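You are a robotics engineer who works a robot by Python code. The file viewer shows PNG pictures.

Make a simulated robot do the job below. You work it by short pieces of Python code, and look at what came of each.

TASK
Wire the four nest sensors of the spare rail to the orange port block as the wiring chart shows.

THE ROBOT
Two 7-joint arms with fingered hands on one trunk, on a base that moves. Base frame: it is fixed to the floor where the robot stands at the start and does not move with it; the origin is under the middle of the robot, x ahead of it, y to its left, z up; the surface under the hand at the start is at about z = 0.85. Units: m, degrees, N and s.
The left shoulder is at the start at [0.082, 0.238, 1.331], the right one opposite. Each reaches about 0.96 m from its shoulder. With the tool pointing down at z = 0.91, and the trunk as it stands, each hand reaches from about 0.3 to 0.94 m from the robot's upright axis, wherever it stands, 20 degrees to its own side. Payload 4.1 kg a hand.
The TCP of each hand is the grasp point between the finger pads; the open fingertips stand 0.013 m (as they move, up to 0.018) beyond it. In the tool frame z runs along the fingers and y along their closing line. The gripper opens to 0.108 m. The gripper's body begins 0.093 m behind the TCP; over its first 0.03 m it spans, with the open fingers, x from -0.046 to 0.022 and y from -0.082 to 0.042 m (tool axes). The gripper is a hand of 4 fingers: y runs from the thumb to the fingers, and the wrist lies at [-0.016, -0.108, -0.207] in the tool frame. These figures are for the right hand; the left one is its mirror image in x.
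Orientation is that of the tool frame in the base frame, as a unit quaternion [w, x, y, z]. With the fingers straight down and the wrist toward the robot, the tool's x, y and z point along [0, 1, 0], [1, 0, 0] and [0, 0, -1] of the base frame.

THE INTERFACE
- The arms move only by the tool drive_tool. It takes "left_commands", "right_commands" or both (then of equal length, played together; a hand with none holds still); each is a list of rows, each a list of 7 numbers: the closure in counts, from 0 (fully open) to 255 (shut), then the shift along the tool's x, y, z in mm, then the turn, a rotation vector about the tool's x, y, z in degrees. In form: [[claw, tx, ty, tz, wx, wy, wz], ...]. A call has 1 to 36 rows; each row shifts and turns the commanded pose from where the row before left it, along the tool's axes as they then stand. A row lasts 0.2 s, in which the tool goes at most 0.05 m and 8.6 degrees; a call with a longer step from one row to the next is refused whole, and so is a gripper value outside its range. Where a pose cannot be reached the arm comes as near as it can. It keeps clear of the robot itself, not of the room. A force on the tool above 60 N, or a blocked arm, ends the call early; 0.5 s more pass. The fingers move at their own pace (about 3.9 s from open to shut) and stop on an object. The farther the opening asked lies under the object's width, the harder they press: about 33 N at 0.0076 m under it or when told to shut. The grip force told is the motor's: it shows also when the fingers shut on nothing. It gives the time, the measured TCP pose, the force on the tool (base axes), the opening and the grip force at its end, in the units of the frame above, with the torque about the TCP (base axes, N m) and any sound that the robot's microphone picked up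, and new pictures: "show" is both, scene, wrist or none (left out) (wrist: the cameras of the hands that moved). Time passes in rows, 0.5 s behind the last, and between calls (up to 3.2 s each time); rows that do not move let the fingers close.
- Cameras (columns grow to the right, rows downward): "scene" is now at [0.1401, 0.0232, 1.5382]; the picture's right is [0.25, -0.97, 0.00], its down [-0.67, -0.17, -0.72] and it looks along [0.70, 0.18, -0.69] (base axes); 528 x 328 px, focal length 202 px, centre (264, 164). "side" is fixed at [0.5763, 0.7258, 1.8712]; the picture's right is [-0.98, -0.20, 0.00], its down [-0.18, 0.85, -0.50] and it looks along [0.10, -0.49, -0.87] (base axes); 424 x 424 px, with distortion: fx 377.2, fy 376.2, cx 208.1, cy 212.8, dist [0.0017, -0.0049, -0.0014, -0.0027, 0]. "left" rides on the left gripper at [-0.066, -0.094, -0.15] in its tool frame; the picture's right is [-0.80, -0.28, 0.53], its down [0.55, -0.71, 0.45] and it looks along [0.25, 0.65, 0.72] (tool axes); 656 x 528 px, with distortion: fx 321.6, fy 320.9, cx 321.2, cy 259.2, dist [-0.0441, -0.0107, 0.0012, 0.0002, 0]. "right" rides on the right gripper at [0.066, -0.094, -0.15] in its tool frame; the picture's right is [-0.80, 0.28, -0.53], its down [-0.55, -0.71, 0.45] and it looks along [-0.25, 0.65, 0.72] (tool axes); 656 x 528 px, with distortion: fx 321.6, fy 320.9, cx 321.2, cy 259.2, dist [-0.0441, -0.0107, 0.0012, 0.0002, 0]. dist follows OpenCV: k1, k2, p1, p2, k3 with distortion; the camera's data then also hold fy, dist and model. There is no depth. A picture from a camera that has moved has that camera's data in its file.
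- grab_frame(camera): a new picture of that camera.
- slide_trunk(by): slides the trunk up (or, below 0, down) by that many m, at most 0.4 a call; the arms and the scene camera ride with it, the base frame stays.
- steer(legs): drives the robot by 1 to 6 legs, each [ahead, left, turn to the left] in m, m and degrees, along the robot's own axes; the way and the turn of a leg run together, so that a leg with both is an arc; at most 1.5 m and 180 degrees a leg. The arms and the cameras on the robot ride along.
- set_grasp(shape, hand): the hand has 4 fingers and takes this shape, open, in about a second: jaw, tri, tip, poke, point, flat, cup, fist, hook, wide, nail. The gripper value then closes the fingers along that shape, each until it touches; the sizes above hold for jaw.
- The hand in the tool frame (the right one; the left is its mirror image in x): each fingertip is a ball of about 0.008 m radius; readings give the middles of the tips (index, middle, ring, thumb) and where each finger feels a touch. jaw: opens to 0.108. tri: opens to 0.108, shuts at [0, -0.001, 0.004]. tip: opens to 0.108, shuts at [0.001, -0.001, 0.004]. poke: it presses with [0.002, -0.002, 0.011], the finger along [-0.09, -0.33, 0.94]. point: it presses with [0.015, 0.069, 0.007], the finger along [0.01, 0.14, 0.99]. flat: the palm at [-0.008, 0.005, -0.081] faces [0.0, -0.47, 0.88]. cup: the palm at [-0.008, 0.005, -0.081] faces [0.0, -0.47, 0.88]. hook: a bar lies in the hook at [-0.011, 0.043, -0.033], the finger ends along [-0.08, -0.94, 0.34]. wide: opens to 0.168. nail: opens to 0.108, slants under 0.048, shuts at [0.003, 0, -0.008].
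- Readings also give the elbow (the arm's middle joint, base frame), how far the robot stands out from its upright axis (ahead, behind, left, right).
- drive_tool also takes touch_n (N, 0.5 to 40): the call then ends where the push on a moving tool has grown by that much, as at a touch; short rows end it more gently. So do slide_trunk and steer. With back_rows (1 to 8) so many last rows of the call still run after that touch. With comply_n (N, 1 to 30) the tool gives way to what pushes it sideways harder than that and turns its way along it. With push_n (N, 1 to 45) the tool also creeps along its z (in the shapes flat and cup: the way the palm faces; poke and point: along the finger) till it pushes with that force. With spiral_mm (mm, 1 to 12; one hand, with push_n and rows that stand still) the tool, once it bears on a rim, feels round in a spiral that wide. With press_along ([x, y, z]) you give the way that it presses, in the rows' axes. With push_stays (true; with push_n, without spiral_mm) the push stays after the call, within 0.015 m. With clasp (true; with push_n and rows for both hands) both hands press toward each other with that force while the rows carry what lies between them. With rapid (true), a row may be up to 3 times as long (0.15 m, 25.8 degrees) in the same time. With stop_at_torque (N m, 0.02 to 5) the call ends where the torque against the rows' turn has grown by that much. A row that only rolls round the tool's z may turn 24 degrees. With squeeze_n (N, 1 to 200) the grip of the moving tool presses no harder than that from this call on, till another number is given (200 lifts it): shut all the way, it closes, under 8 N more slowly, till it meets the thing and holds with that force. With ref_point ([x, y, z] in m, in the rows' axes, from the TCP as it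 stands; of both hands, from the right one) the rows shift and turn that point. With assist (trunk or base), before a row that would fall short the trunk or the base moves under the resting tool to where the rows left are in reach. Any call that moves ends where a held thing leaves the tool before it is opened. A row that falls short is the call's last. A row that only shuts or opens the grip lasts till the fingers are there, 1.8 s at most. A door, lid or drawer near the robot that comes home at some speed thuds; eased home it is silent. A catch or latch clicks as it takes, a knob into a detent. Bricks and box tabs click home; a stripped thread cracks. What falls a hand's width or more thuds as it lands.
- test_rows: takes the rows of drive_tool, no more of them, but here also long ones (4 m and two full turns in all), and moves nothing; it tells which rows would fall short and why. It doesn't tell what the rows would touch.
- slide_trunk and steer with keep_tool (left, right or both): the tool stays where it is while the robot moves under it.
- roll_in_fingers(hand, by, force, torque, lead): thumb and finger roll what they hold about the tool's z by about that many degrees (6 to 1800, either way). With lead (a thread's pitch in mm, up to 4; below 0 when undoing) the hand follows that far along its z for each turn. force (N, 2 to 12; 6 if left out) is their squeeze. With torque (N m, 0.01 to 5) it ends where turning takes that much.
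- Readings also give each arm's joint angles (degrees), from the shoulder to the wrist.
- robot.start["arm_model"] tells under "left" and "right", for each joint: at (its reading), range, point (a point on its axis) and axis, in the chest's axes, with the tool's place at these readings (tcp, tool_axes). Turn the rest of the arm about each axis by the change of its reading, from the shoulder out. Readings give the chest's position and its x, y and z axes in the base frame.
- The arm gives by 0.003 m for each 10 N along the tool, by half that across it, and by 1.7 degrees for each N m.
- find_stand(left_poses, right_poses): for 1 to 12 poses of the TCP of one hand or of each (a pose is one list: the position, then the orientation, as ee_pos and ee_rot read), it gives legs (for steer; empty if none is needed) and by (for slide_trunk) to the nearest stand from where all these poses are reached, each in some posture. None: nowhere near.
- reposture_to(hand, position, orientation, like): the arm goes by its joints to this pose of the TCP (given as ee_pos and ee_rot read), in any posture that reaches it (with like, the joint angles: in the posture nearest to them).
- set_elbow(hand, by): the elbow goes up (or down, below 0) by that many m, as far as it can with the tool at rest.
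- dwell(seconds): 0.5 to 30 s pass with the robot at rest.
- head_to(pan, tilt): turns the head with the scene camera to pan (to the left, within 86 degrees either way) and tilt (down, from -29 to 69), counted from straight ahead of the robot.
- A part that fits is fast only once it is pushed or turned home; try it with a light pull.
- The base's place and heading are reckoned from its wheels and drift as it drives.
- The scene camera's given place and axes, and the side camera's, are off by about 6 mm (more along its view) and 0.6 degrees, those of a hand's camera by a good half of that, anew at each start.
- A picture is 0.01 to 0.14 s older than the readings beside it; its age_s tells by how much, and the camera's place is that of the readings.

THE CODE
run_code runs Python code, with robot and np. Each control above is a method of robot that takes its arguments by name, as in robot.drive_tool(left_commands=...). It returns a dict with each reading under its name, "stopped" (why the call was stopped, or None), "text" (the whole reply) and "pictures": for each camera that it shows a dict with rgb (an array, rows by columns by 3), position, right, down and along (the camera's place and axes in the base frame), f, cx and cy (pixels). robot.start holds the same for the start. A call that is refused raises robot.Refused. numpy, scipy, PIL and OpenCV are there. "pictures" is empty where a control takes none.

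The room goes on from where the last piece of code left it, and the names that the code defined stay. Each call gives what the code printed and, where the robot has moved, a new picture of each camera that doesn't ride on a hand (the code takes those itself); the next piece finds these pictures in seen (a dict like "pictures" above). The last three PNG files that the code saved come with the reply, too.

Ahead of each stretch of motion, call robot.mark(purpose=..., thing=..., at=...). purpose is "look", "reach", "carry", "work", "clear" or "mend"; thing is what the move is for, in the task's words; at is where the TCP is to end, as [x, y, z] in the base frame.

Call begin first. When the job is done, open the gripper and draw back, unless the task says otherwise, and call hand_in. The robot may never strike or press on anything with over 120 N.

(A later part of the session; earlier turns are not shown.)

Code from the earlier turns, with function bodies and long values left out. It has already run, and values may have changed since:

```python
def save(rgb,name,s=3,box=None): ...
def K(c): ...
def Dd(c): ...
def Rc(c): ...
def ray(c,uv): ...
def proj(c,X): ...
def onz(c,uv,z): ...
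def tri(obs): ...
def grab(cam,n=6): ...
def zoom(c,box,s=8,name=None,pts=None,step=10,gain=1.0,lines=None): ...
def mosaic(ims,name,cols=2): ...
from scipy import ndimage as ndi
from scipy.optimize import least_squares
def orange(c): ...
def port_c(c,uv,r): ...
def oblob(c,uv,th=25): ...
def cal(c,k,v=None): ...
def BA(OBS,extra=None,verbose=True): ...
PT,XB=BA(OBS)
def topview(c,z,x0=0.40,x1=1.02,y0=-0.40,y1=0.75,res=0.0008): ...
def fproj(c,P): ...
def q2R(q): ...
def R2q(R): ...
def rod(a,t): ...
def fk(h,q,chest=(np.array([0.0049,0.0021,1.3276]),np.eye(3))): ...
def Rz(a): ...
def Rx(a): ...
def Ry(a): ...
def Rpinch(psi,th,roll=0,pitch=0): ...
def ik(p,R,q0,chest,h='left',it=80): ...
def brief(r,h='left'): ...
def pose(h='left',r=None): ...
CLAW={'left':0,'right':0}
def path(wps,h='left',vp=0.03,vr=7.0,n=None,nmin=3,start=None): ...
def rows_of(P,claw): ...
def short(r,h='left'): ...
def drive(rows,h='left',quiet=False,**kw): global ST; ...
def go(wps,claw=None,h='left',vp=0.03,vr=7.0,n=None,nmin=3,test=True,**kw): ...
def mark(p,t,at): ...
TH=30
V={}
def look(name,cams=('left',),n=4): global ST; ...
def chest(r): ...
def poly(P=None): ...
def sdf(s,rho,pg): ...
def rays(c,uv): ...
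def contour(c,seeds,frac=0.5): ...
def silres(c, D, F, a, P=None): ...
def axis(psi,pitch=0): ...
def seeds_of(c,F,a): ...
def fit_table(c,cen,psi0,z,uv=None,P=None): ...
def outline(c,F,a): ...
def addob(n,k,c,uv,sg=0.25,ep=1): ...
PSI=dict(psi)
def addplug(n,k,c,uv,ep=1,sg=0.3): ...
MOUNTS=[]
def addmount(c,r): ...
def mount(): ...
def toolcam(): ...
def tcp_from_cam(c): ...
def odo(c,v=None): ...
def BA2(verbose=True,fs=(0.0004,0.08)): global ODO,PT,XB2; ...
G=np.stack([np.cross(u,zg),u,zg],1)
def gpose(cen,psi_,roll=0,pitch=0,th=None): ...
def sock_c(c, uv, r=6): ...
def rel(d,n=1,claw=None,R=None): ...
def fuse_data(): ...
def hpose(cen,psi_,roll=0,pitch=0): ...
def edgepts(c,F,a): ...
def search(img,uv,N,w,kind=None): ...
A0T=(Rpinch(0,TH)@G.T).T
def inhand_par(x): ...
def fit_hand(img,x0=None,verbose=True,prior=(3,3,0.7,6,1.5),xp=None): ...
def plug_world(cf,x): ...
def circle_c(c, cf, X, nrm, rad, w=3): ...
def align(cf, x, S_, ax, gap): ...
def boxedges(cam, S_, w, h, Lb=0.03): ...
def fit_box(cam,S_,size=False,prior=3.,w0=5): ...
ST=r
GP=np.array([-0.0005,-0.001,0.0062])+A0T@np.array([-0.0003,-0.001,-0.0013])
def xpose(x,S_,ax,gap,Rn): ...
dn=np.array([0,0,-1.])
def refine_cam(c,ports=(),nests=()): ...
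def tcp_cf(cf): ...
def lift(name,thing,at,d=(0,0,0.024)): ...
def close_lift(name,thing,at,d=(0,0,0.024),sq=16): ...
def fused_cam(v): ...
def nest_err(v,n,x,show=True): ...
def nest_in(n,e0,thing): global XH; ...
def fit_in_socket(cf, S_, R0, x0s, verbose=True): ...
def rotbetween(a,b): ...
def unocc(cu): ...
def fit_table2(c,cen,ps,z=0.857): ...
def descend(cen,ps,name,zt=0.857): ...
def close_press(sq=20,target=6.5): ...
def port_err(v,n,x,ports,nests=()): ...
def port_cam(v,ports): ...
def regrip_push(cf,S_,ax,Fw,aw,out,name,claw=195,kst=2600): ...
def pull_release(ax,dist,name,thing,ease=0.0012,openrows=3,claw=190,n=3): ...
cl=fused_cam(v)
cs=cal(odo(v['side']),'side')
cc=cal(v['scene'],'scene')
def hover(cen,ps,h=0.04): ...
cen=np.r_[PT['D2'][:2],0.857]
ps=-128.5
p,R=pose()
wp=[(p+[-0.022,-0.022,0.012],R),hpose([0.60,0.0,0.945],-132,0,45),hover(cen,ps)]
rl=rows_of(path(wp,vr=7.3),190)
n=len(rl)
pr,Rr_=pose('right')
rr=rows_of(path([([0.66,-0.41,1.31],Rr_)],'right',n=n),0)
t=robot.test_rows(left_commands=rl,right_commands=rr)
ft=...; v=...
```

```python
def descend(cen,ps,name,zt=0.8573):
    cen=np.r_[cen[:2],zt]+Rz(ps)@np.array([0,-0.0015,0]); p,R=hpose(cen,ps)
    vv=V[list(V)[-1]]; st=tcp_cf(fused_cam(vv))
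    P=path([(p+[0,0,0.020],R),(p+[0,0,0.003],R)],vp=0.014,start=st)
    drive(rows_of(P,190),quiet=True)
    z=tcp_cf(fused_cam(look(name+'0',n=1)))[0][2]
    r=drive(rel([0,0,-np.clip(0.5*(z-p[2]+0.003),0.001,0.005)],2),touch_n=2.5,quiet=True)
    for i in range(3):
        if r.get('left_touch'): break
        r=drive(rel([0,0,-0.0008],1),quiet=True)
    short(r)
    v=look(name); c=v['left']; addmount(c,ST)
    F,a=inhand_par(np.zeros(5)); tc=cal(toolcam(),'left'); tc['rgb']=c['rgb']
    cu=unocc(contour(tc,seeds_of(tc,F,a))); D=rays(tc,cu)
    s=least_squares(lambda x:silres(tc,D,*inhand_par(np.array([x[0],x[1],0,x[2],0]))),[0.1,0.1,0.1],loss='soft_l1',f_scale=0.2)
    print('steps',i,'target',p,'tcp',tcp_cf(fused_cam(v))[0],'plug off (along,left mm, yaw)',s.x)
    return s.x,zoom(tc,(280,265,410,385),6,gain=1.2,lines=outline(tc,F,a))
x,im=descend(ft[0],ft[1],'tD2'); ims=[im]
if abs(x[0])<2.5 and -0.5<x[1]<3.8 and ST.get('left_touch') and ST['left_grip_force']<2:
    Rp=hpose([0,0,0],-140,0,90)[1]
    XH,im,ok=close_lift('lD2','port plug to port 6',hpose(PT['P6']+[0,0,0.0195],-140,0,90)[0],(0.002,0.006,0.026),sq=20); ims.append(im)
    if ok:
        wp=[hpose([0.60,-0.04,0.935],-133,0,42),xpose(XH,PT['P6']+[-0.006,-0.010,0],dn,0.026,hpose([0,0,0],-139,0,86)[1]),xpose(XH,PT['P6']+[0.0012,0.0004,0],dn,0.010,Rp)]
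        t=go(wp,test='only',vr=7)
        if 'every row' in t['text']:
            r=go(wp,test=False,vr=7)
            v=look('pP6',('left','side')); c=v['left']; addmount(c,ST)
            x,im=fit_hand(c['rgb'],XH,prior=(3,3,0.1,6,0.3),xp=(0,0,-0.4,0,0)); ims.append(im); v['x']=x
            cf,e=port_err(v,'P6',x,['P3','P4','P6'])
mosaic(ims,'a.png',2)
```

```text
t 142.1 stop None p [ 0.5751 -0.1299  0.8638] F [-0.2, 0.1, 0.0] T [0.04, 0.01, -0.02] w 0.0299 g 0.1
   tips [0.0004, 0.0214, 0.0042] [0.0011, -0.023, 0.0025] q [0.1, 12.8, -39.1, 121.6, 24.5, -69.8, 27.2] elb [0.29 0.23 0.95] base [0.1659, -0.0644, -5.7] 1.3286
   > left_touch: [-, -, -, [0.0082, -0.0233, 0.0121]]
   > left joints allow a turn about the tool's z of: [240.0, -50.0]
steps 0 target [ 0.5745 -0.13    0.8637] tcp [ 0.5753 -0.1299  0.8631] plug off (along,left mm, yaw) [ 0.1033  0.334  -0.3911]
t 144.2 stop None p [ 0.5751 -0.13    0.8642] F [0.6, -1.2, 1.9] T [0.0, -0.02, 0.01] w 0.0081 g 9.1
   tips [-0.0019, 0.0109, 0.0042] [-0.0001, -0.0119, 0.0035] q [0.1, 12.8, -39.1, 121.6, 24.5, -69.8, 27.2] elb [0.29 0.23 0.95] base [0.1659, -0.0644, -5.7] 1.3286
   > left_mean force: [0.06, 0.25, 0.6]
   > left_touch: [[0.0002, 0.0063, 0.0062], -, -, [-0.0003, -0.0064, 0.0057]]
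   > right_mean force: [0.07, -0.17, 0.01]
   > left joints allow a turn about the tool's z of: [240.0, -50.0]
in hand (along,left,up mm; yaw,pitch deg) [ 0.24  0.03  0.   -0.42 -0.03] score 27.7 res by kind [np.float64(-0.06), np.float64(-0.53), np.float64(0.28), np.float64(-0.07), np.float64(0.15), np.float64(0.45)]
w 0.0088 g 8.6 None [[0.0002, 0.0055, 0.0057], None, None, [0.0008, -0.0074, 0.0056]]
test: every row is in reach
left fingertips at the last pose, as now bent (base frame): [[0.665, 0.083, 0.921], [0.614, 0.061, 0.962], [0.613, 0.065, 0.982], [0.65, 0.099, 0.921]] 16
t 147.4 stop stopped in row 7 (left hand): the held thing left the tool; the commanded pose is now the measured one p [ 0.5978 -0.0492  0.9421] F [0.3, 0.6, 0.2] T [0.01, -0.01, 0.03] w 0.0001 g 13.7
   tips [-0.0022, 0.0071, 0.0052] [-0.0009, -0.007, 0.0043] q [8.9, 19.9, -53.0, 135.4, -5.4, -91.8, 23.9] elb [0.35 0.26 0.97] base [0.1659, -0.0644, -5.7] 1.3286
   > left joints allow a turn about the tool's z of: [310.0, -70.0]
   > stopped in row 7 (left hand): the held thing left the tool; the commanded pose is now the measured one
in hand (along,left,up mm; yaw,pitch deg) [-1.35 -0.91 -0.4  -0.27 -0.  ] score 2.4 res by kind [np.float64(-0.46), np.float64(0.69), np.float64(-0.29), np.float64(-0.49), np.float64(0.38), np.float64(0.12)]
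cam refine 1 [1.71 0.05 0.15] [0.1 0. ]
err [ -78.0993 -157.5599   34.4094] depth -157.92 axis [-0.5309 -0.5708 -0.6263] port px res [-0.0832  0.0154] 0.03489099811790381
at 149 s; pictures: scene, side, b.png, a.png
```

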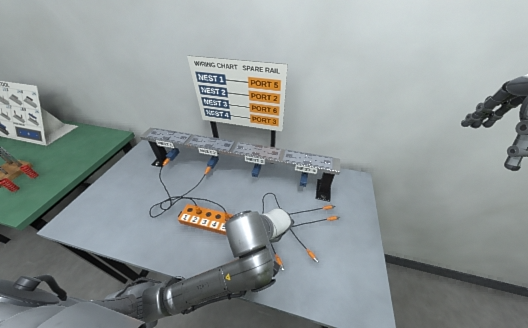

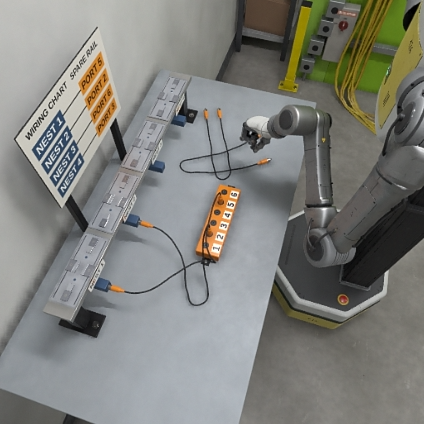

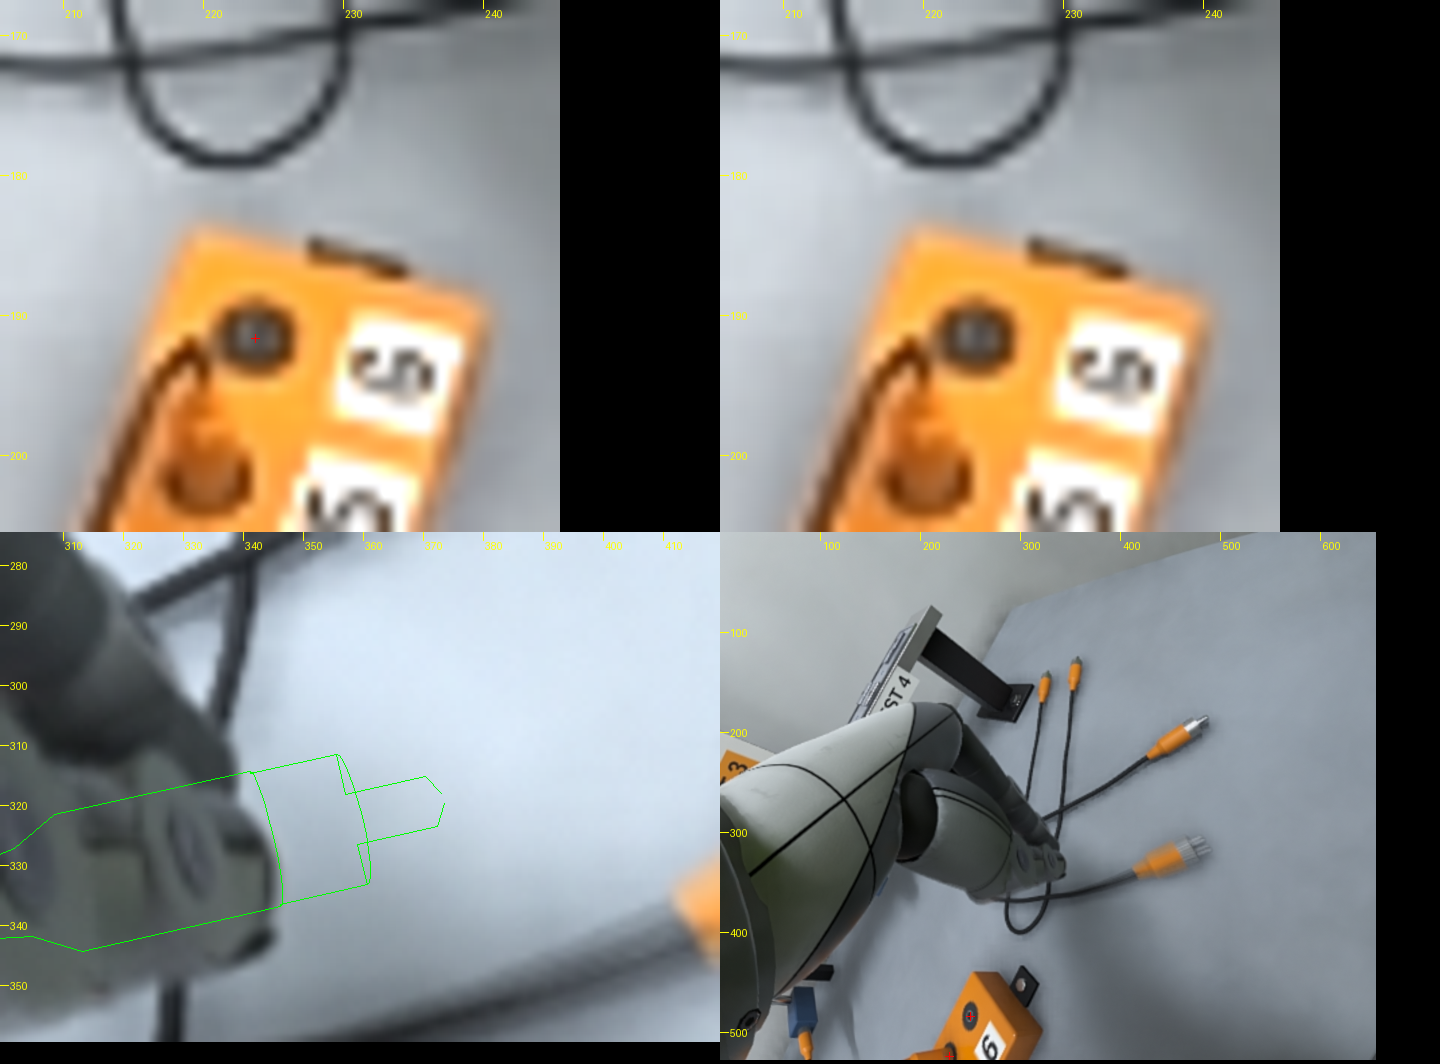

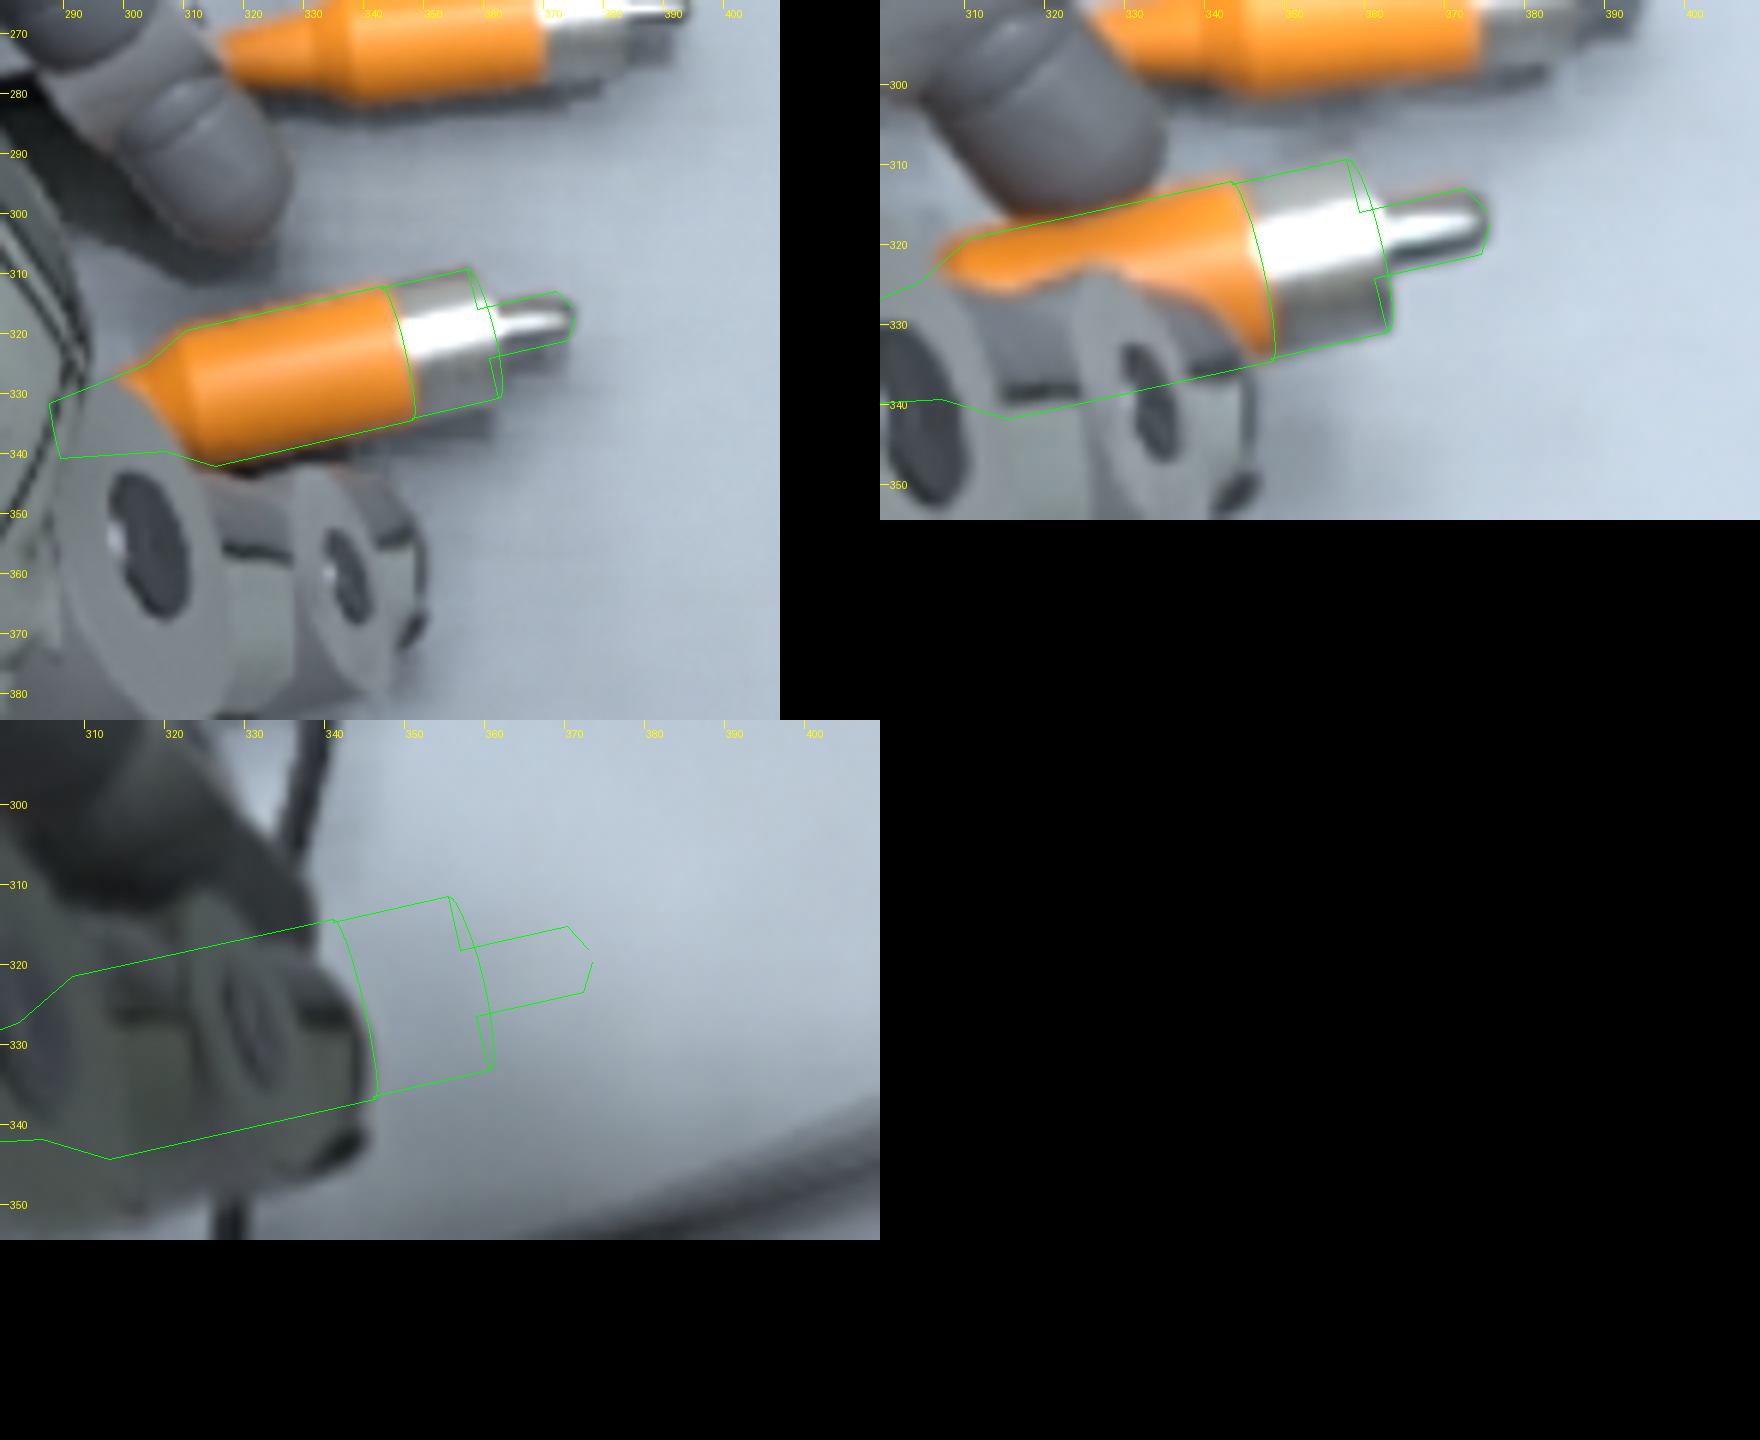

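```python
mark('mend','dropped port plug of the cable for nest 3',[0.56,-0.04,0.86])
r=robot.set_grasp(shape='nail',hand='left'); ST=r; CLAW['left']=0; short(r); print(r['left_fingertips'])
v=look('dD2',('left','side','scene'),2); cs=cal(odo(v['side']),'side'); topview(cs,0.854).save('c.png'); save(v['left']['rgb'],'a.png',1.5)
cl=fused_cam(v); o=orange(cl); lab,n=ndi.label(o>45)
for l in range(1,n+1):
    Y,X=np.nonzero(lab==l)
    if 100<len(X)<3000: print(len(X),X.mean(),Y.mean(),onz(cl,(X.mean(),Y.mean()),0.857))
```

```text
t 150.2 stop None p [ 0.5977 -0.0493  0.942 ] F [0.1, 1.3, -0.2] T [0.04, 0.0, 0.01] w 0.1036 g 0.0
   tips [-0.0004, 0.0563, 0.0048] [0.0075, -0.0616, 0.0019] q [8.9, 19.9, -53.0, 135.4, -5.3, -91.8, 24.0] elb [0.35 0.26 0.97] base [0.1659, -0.0644, -5.7] 1.3286
[[-0.0004, 0.0563, 0.0048], [0.0084, -0.0044, -0.0514], [0.0263, -0.0065, -0.0602], [0.0075, -0.0616, 0.0019]]
278 353.87410071942446 143.75899280575538 [ 0.7434 -0.2499  0.857 ]
241 323.4066390041494 156.746887966805 [ 0.7908 -0.2362  0.857 ]
702 449.23361823361824 209.72934472934472 [ 0.595  -0.1686  0.857 ]
698 13.95272206303725 232.567335243553 [-5.6958 -0.7877  0.857 ]
1038 455.1897880539499 368.21290944123314 [ 0.5506 -0.0539  0.857 ]
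320 84.990625 512.8875 [1.0116 0.4046 0.857 ]
at 152 s; pictures: scene, side, c.png, a.png
```

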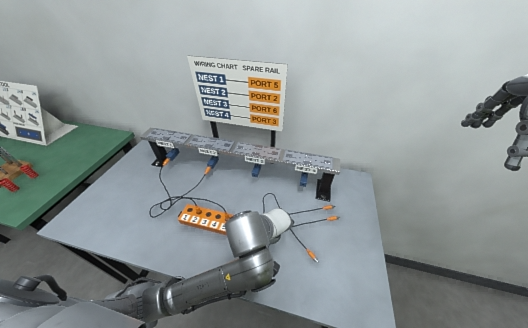

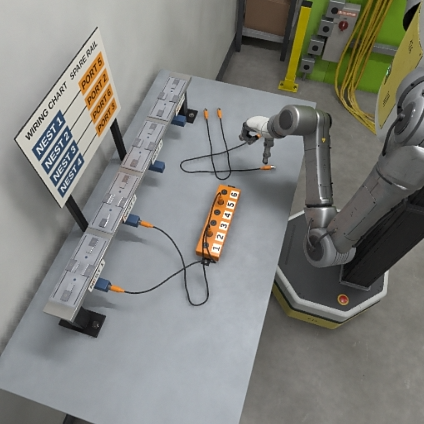

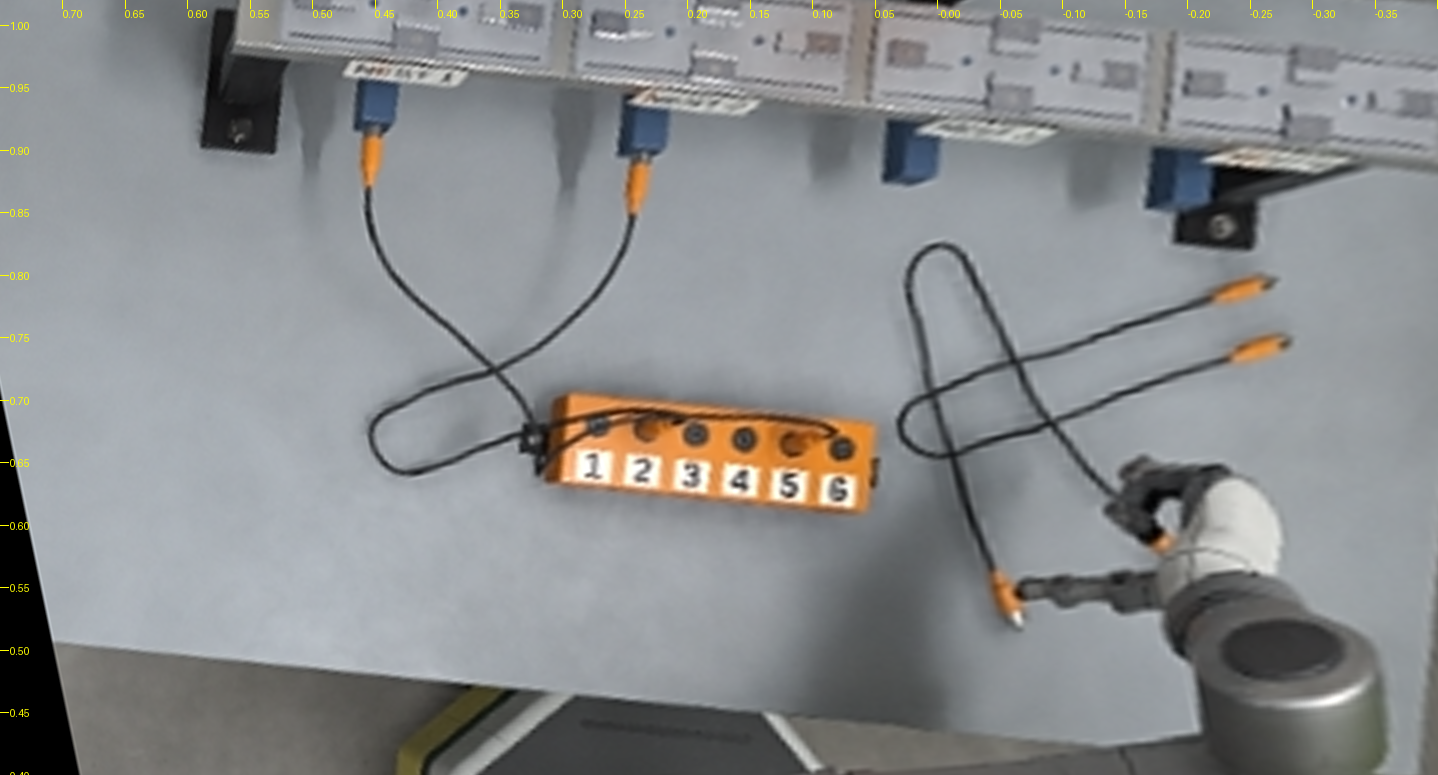

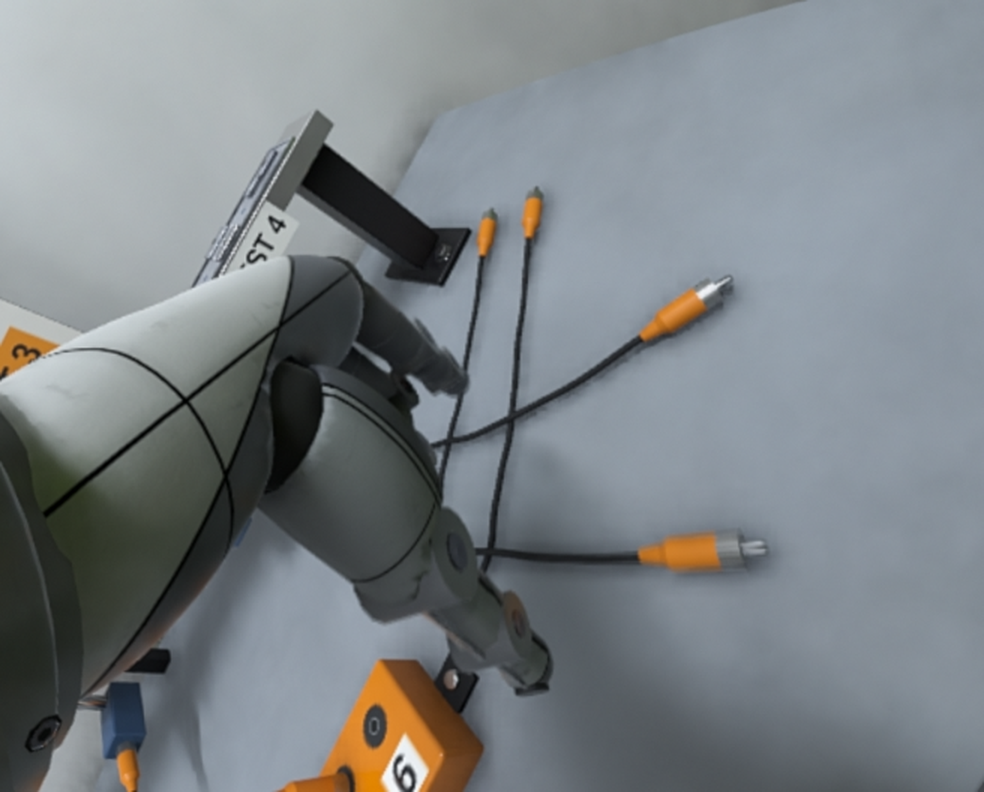

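```python
v=look('d2D2',('left',),2); ft=fit_table(fused_cam(v),[0.546,-0.055],-158,0.857,(460,368)); print(ft[:4])
cen,ps=ft[0],ft[1]
TIPSET=dict(TH=TH,G=G.copy(),GP=GP.copy(),A0T=A0T.copy())
TH=22; A0T=(Rpinch(0,TH)@G.T).T
wp=[hover(cen,ps,0.035)]
t=go(wp,196,n=14,test='only')
if 'every row' in t['text']:
    r=go(wp,196,n=14,test=False); print(r['left_fingertips'])
    v=look('h2D2',('left','side','scene'),3); c=v['left']; addmount(c,ST); print(MOUNTS[-1][0])
    zoom(c,(230,220,410,420),6,'a.png',gain=1.3,pts=fproj(cal(toolcam(),'left'),[r['left_fingertips'][0],r['left_fingertips'][3]]))
    cc=cal(v['scene'],'scene'); u0,v0=proj(cc,pose()[0])[0].astype(int); zoom(cc,(u0-40,v0-40,u0+40,v0+40),10,'b.png',gain=1.3)
```

```text
Traceback (most recent call last):
  File "code72", line 2, in <module>
    v=look('d2D2',('left',),2); ft=fit_table(fused_cam(v),[0.546,-0.055],-158,0.857,(460,368)); print(ft[:4])
                                   ~~~~~~~~~^^^^^^^^^^^^^^^^^^^^^^^^^^^^^^^^^^^^^^^^^^^^^^^^^^
  File "code13", line 34, in fit_table
    cu=contour(c,seeds_of(c,F,a) if uv is None else [uv]); D=rays(c,cu)
                                                             ~~~~^^^^^^
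  File "code13", line 14, in rays
    p=cv2.undistortPoints(np.array(uv,float)[:,None],K(c),Dd(c))[:,0]
      ~~~~~~~~~~~~~~~~~~~^^^^^^^^^^^^^^^^^^^^^^^^^^^^^^^^^^^^^^^
cv2.error: OpenCV(4.12.0) /io/opencv/modules/core/src/matrix_expressions.cpp:24: error: (-5:Bad argument) Matrix operand is an empty matrix. in function 'checkOperandsExist'
at 155 s; pictures: none, as the robot has not moved
```

```python
v=look('d3D2',('left','side'),2); mosaic([zoom(V['d2D2']['left'],(0,0,656,528),1,step=100),zoom(v['left'],(0,0,656,528),1,step=100)],'a.png'); topview(cal(odo(v['side']),'side'),0.854).save('c.png')
```

```text
at 159 s; pictures: a.png, c.png
```

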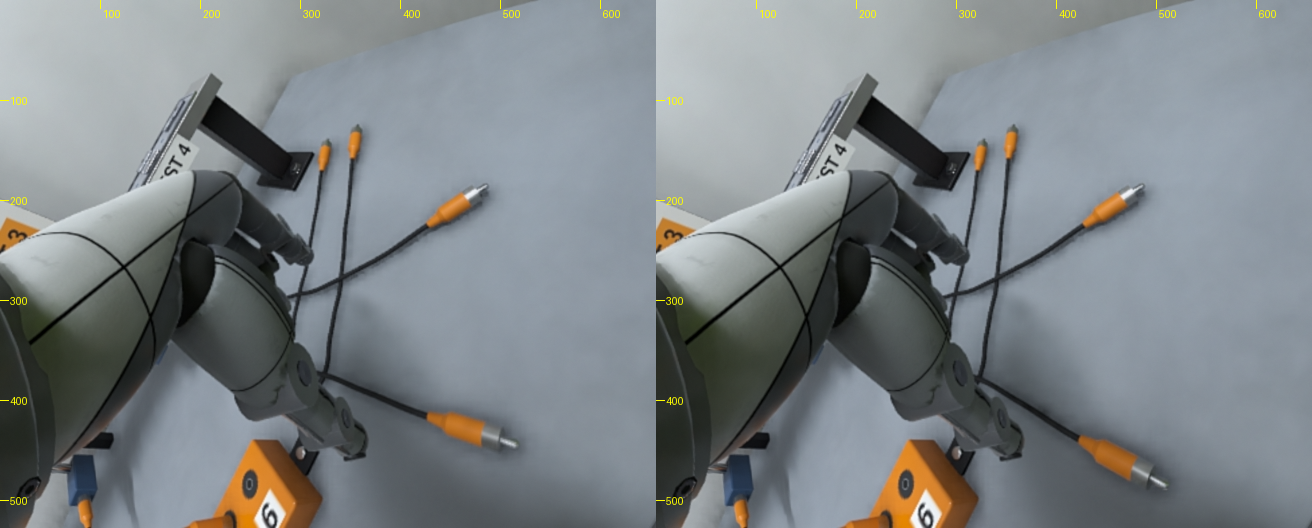

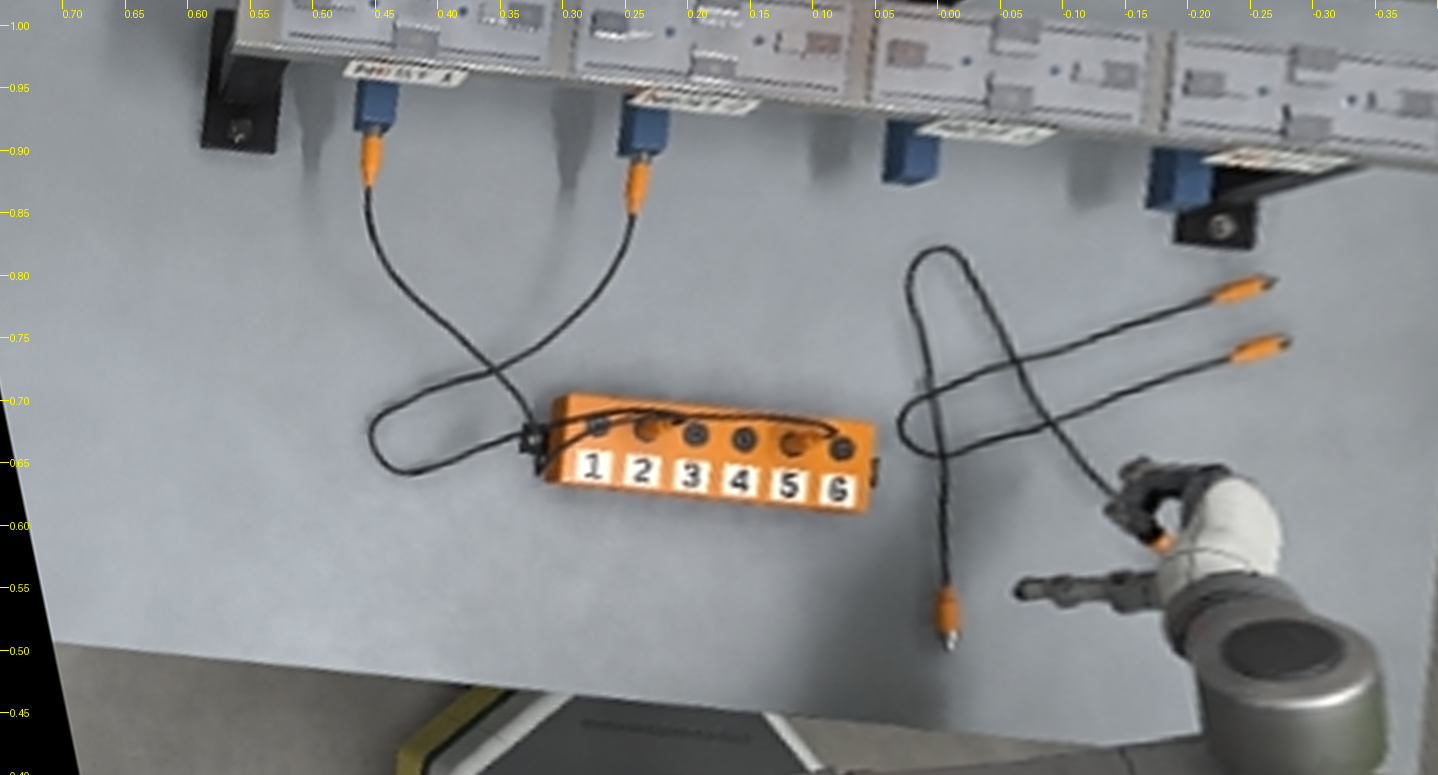

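```python
def find_plug(cl,near,rad=0.08):
    o=orange(cl); lab,n=ndi.label(o>45); best=None
    for l in range(1,n+1):
        Y,X=np.nonzero(lab==l)
        if 20<len(X)<4000:
            q=onz(cl,(X.mean(),Y.mean()),0.857); d=np.linalg.norm(q[:2]-np.array(near)[:2])
            if d<rad and (best is None or d<best[0]): best=(d,(X.mean(),Y.mean()),q)
    return best
last=np.array([0.527,-0.008,0.857]); ps=-176
for i in range(5):
    v=look('d4D2',('left','side'),1); cs=cal(odo(v['side']),'side'); b=find_plug(cs,last); ft=fit_table(cs,b[2],ps,0.857,b[1]); print(ft[:2])
    if np.linalg.norm(ft[0]-last)<0.0012 and i>0: break
    last,ps=ft[0],ft[1]; ST=robot.dwell(seconds=2)
zoom(v['left'],(0,0,656,528),1,'a.png',step=100)
```

```text
(array([0.5257, 0.0118, 0.857 ]), np.float64(-178.11741931970022))
(array([0.5256, 0.0189, 0.857 ]), np.float64(-186.1211508146867))
(array([0.5257, 0.019 , 0.857 ]), np.float64(-186.12283109420545))
at 167 s; pictures: scene, side, a.png
```

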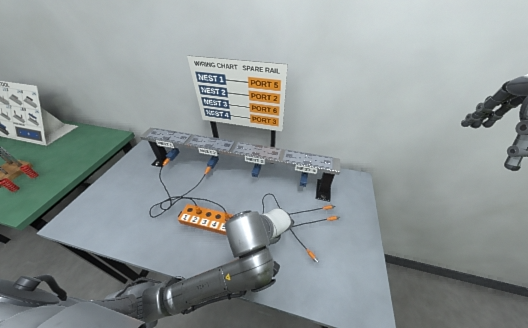

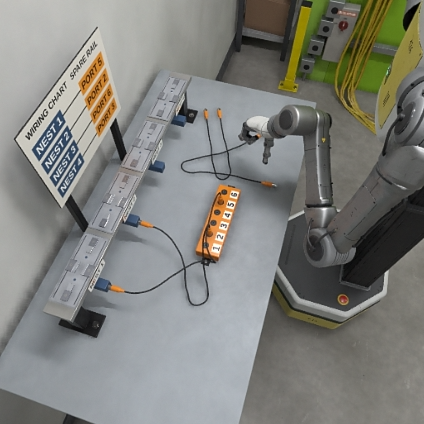

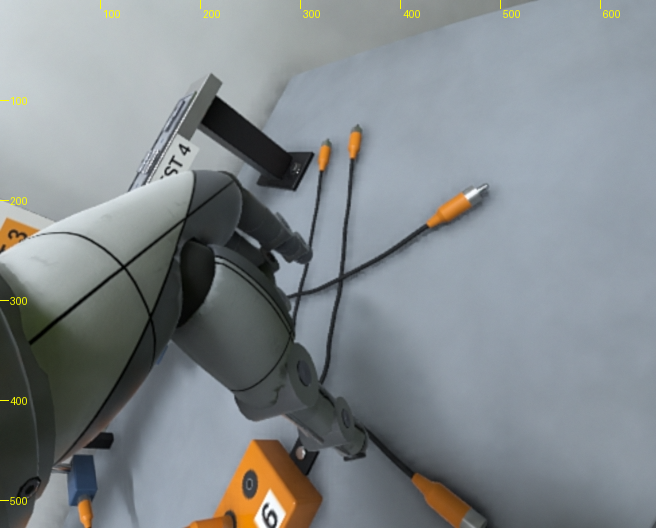

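```python
cen,ps=np.array([0.527,0.021,0.857]),-185.5
TIPSET=dict(TH=TH,G=G.copy(),GP=GP.copy(),A0T=A0T.copy()); print(TIPSET['TH'])
TH=22; A0T=(Rpinch(0,TH)@G.T).T
wp=[hover(cen,ps,0.035)]
t=go(wp,196,n=14,test='only')
if 'every row' in t['text']:
    r=go(wp,196,n=14,test=False); print(r['left_fingertips'])
    v=look('h2D2',('left','side','scene'),3); c=v['left']; addmount(c,ST); print(MOUNTS[-1][0])
    zoom(c,(230,220,410,420),6,'a.png',gain=1.3,pts=fproj(cal(toolcam(),'left'),[r['left_fingertips'][0],r['left_fingertips'][3]]))
    cc=cal(v['scene'],'scene'); u0,v0=proj(cc,pose()[0])[0].astype(int); zoom(cc,(u0-70,v0-80,u0+40,v0+30),9,'b.png',gain=1.3)
```

```text
30
test: every row is in reach
left fingertips at the last pose, as now bent (base frame): [[0.528, -0.023, 0.893], [0.558, 0.038, 0.942], [0.578, 0.04, 0.943], [0.537, 0.096, 0.894]] 14
t 170.7 stop None p [0.5307 0.0356 0.8984] F [-0.9, -0.1, 0.0] T [-0.03, -0.01, 0.0] w 0.025 g 0.1
   tips [-0.0022, 0.0202, -0.007] [-0.001, -0.0207, -0.0091] q [14.8, 44.9, -37.5, 128.4, 79.2, -78.8, -19.4] elb [0.4  0.4  1.06] base [0.1659, -0.0644, -5.7] 1.3274
   > left joints allow a turn about the tool's z of: [190.0, -90.0]
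[[-0.0022, 0.0202, -0.007], [0.0084, -0.0044, -0.0514], [0.0263, -0.0065, -0.0602], [-0.001, -0.0207, -0.0091]]
[-0.0681 -0.092  -0.1484]
at 171 s; pictures: scene, side, a.png, b.png
```

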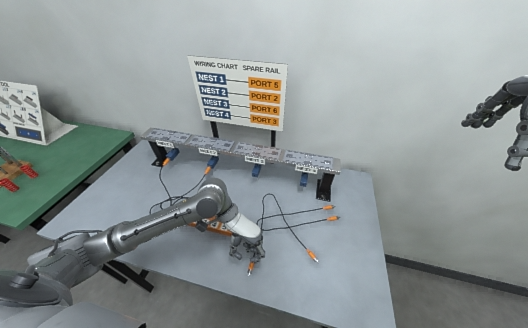

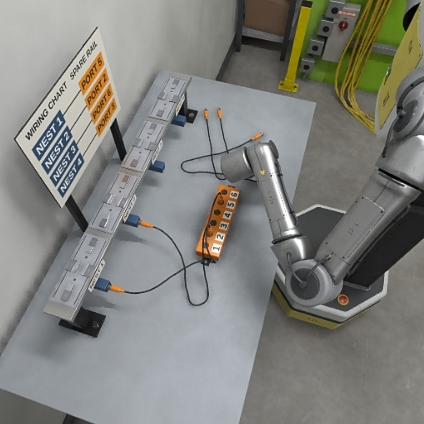

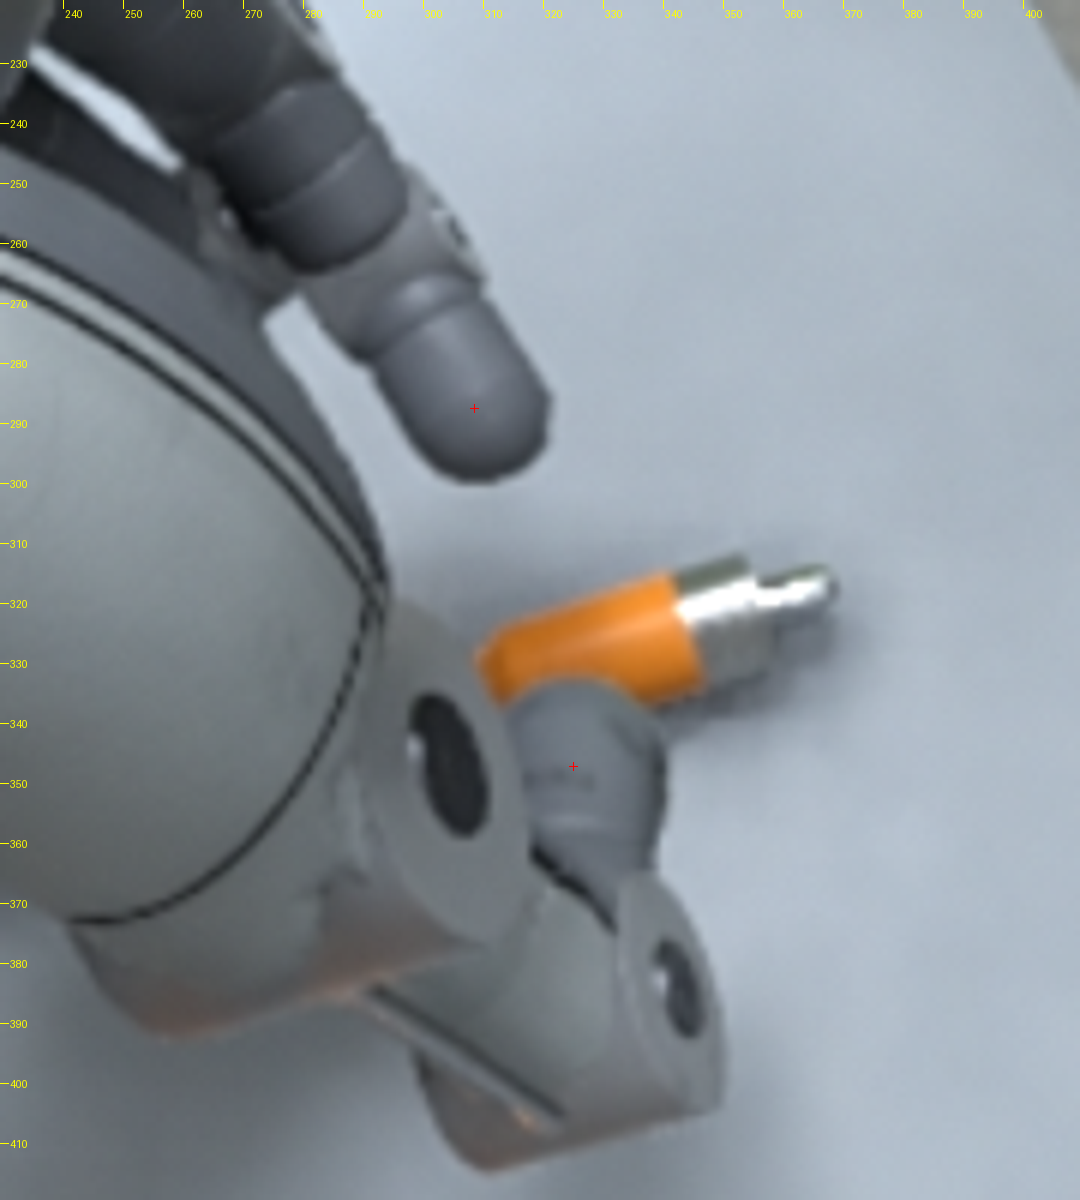

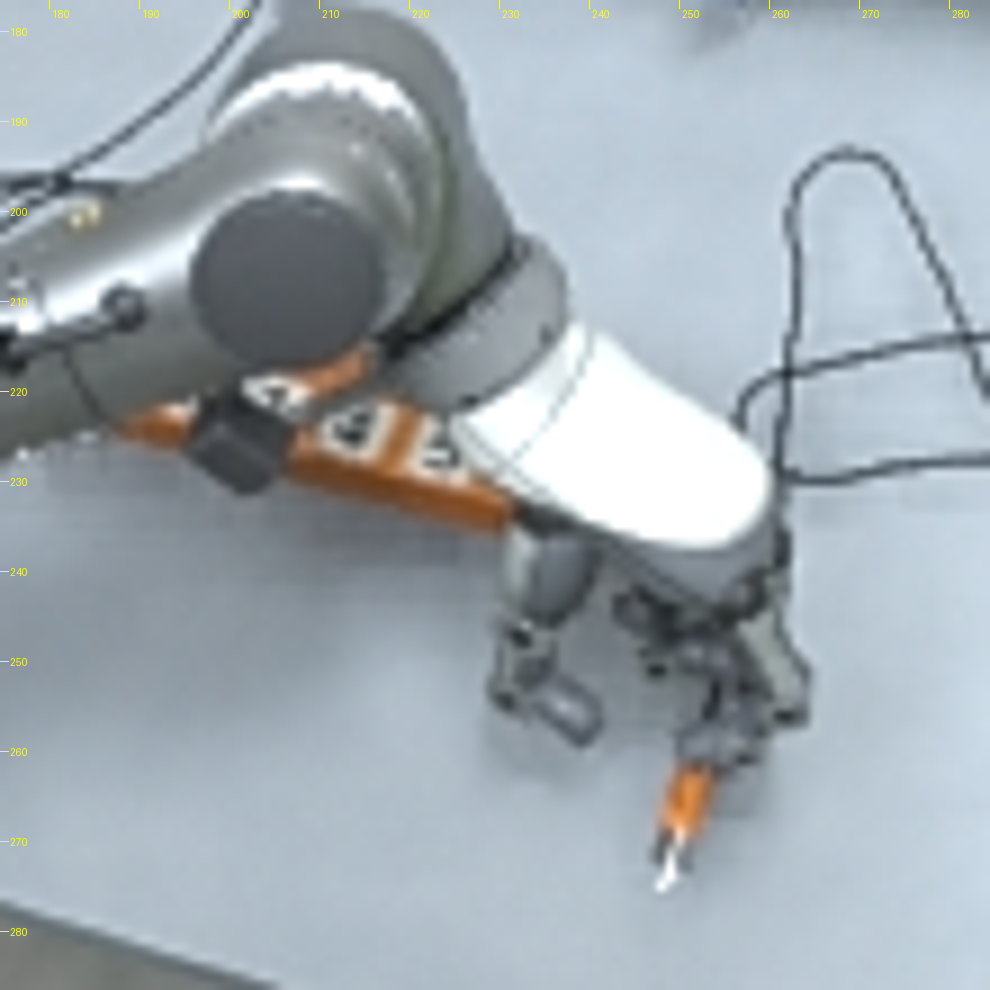

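```python
u=np.array([-0.03,1,0.03]);u/=np.linalg.norm(u); zg=np.array([0,0,1.])-u*u[2]; zg/=np.linalg.norm(zg)
G=np.stack([np.cross(u,zg),u,zg],1); A0T=(Rpinch(0,TH)@G.T).T
GC=np.array([-0.002,-0.0003,-0.008]); GP=GC+A0T@np.array([0.001,0,-0.003]); print(GP)
THUMB=np.array([(280,312),(297,316),(306,323),(313,333),(320,330),(330,330),(339,336),(343,350),(343,400),(280,400)],np.float32)
INDEX=np.array([(288,272),(310,266),(324,284),(322,297),(310,303),(296,297)],np.float32)
ft=fit_table2(fused_cam(v),cen,ps); print(ft)
cen,ps=ft[0],ft[1]; p,R=hpose(cen,ps); st=tcp_cf(fused_cam(v))
drive(rows_of(path([(p+[0,0,0.020],R),(p+[0,0,0.004],R)],vp=0.014,start=st),196),quiet=True)
r=drive(rel([0,0,-0.007],6),touch_n=2.0)
def touch_report(name):
    v=look(name); c=v['left']; addmount(c,ST); p_,R_=tcp_cf(fused_cam(v))
    F,a=inhand_par(np.zeros(5)); tc=cal(toolcam(),'left'); tc['rgb']=c['rgb']
    up=(0.857-(p_+R_@GP)[2])*1000
    cu=unocc(contour(tc,seeds_of(tc,F,a))); D=rays(tc,cu)
    s=least_squares(lambda x:silres(tc,D,*inhand_par(np.array([x[0],x[1],up,x[2],0]))),[0.1,0.1,0.1],loss='soft_l1',f_scale=0.2)
    print('tcp',p_,'ball z',[(p_+R_@np.array(ST['left_fingertips'][i]))[2].round(4) for i in(0,3)],'up',up,'plug off (along,left mm, yaw)',s.x)
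    return s.x,zoom(tc,(270,255,400,375),6,gain=1.2,lines=outline(tc,F,a))
x,im=touch_report('t2D2'); im.save('a.png')
```

```text
[-0.0018 -0.0004 -0.0048]
(array([0.5267, 0.0204, 0.857 ]), np.float64(-183.2146309841524), np.float64(0.06401993998982648), 78)
t 174.0 stop stopped in row 6 (left hand): the force on the tool changed by as much as was asked; the commanded pose now lies on the row's line, as far along as the tool got p [0.5269 0.0206 0.851 ] F [-0.4, 0.4, 0.1] T [0.01, 0.0, 0.02] w 0.0252 g 0.0
   tips [-0.0022, 0.0202, -0.007] [-0.001, -0.0207, -0.0091] q [12.4, 41.1, -40.1, 122.6, 75.4, -75.8, -24.6] elb [0.39 0.39 1.04] base [0.1659, -0.0644, -5.7] 1.3275
   > left joints allow a turn about the tool's z of: [190.0, -110.0]
   > stopped in row 6 (left hand): the force on the tool changed by as much as was asked; the commanded pose now lies on the row's line, as far along as the tool got
tcp [0.5269 0.0205 0.8513] ball z [np.float64(0.8589), np.float64(0.8598)] up 0.5447601746310093 plug off (along,left mm, yaw) [ 0.2572  0.5595 -1.4351]
at 174 s; pictures: scene, side, a.png
```

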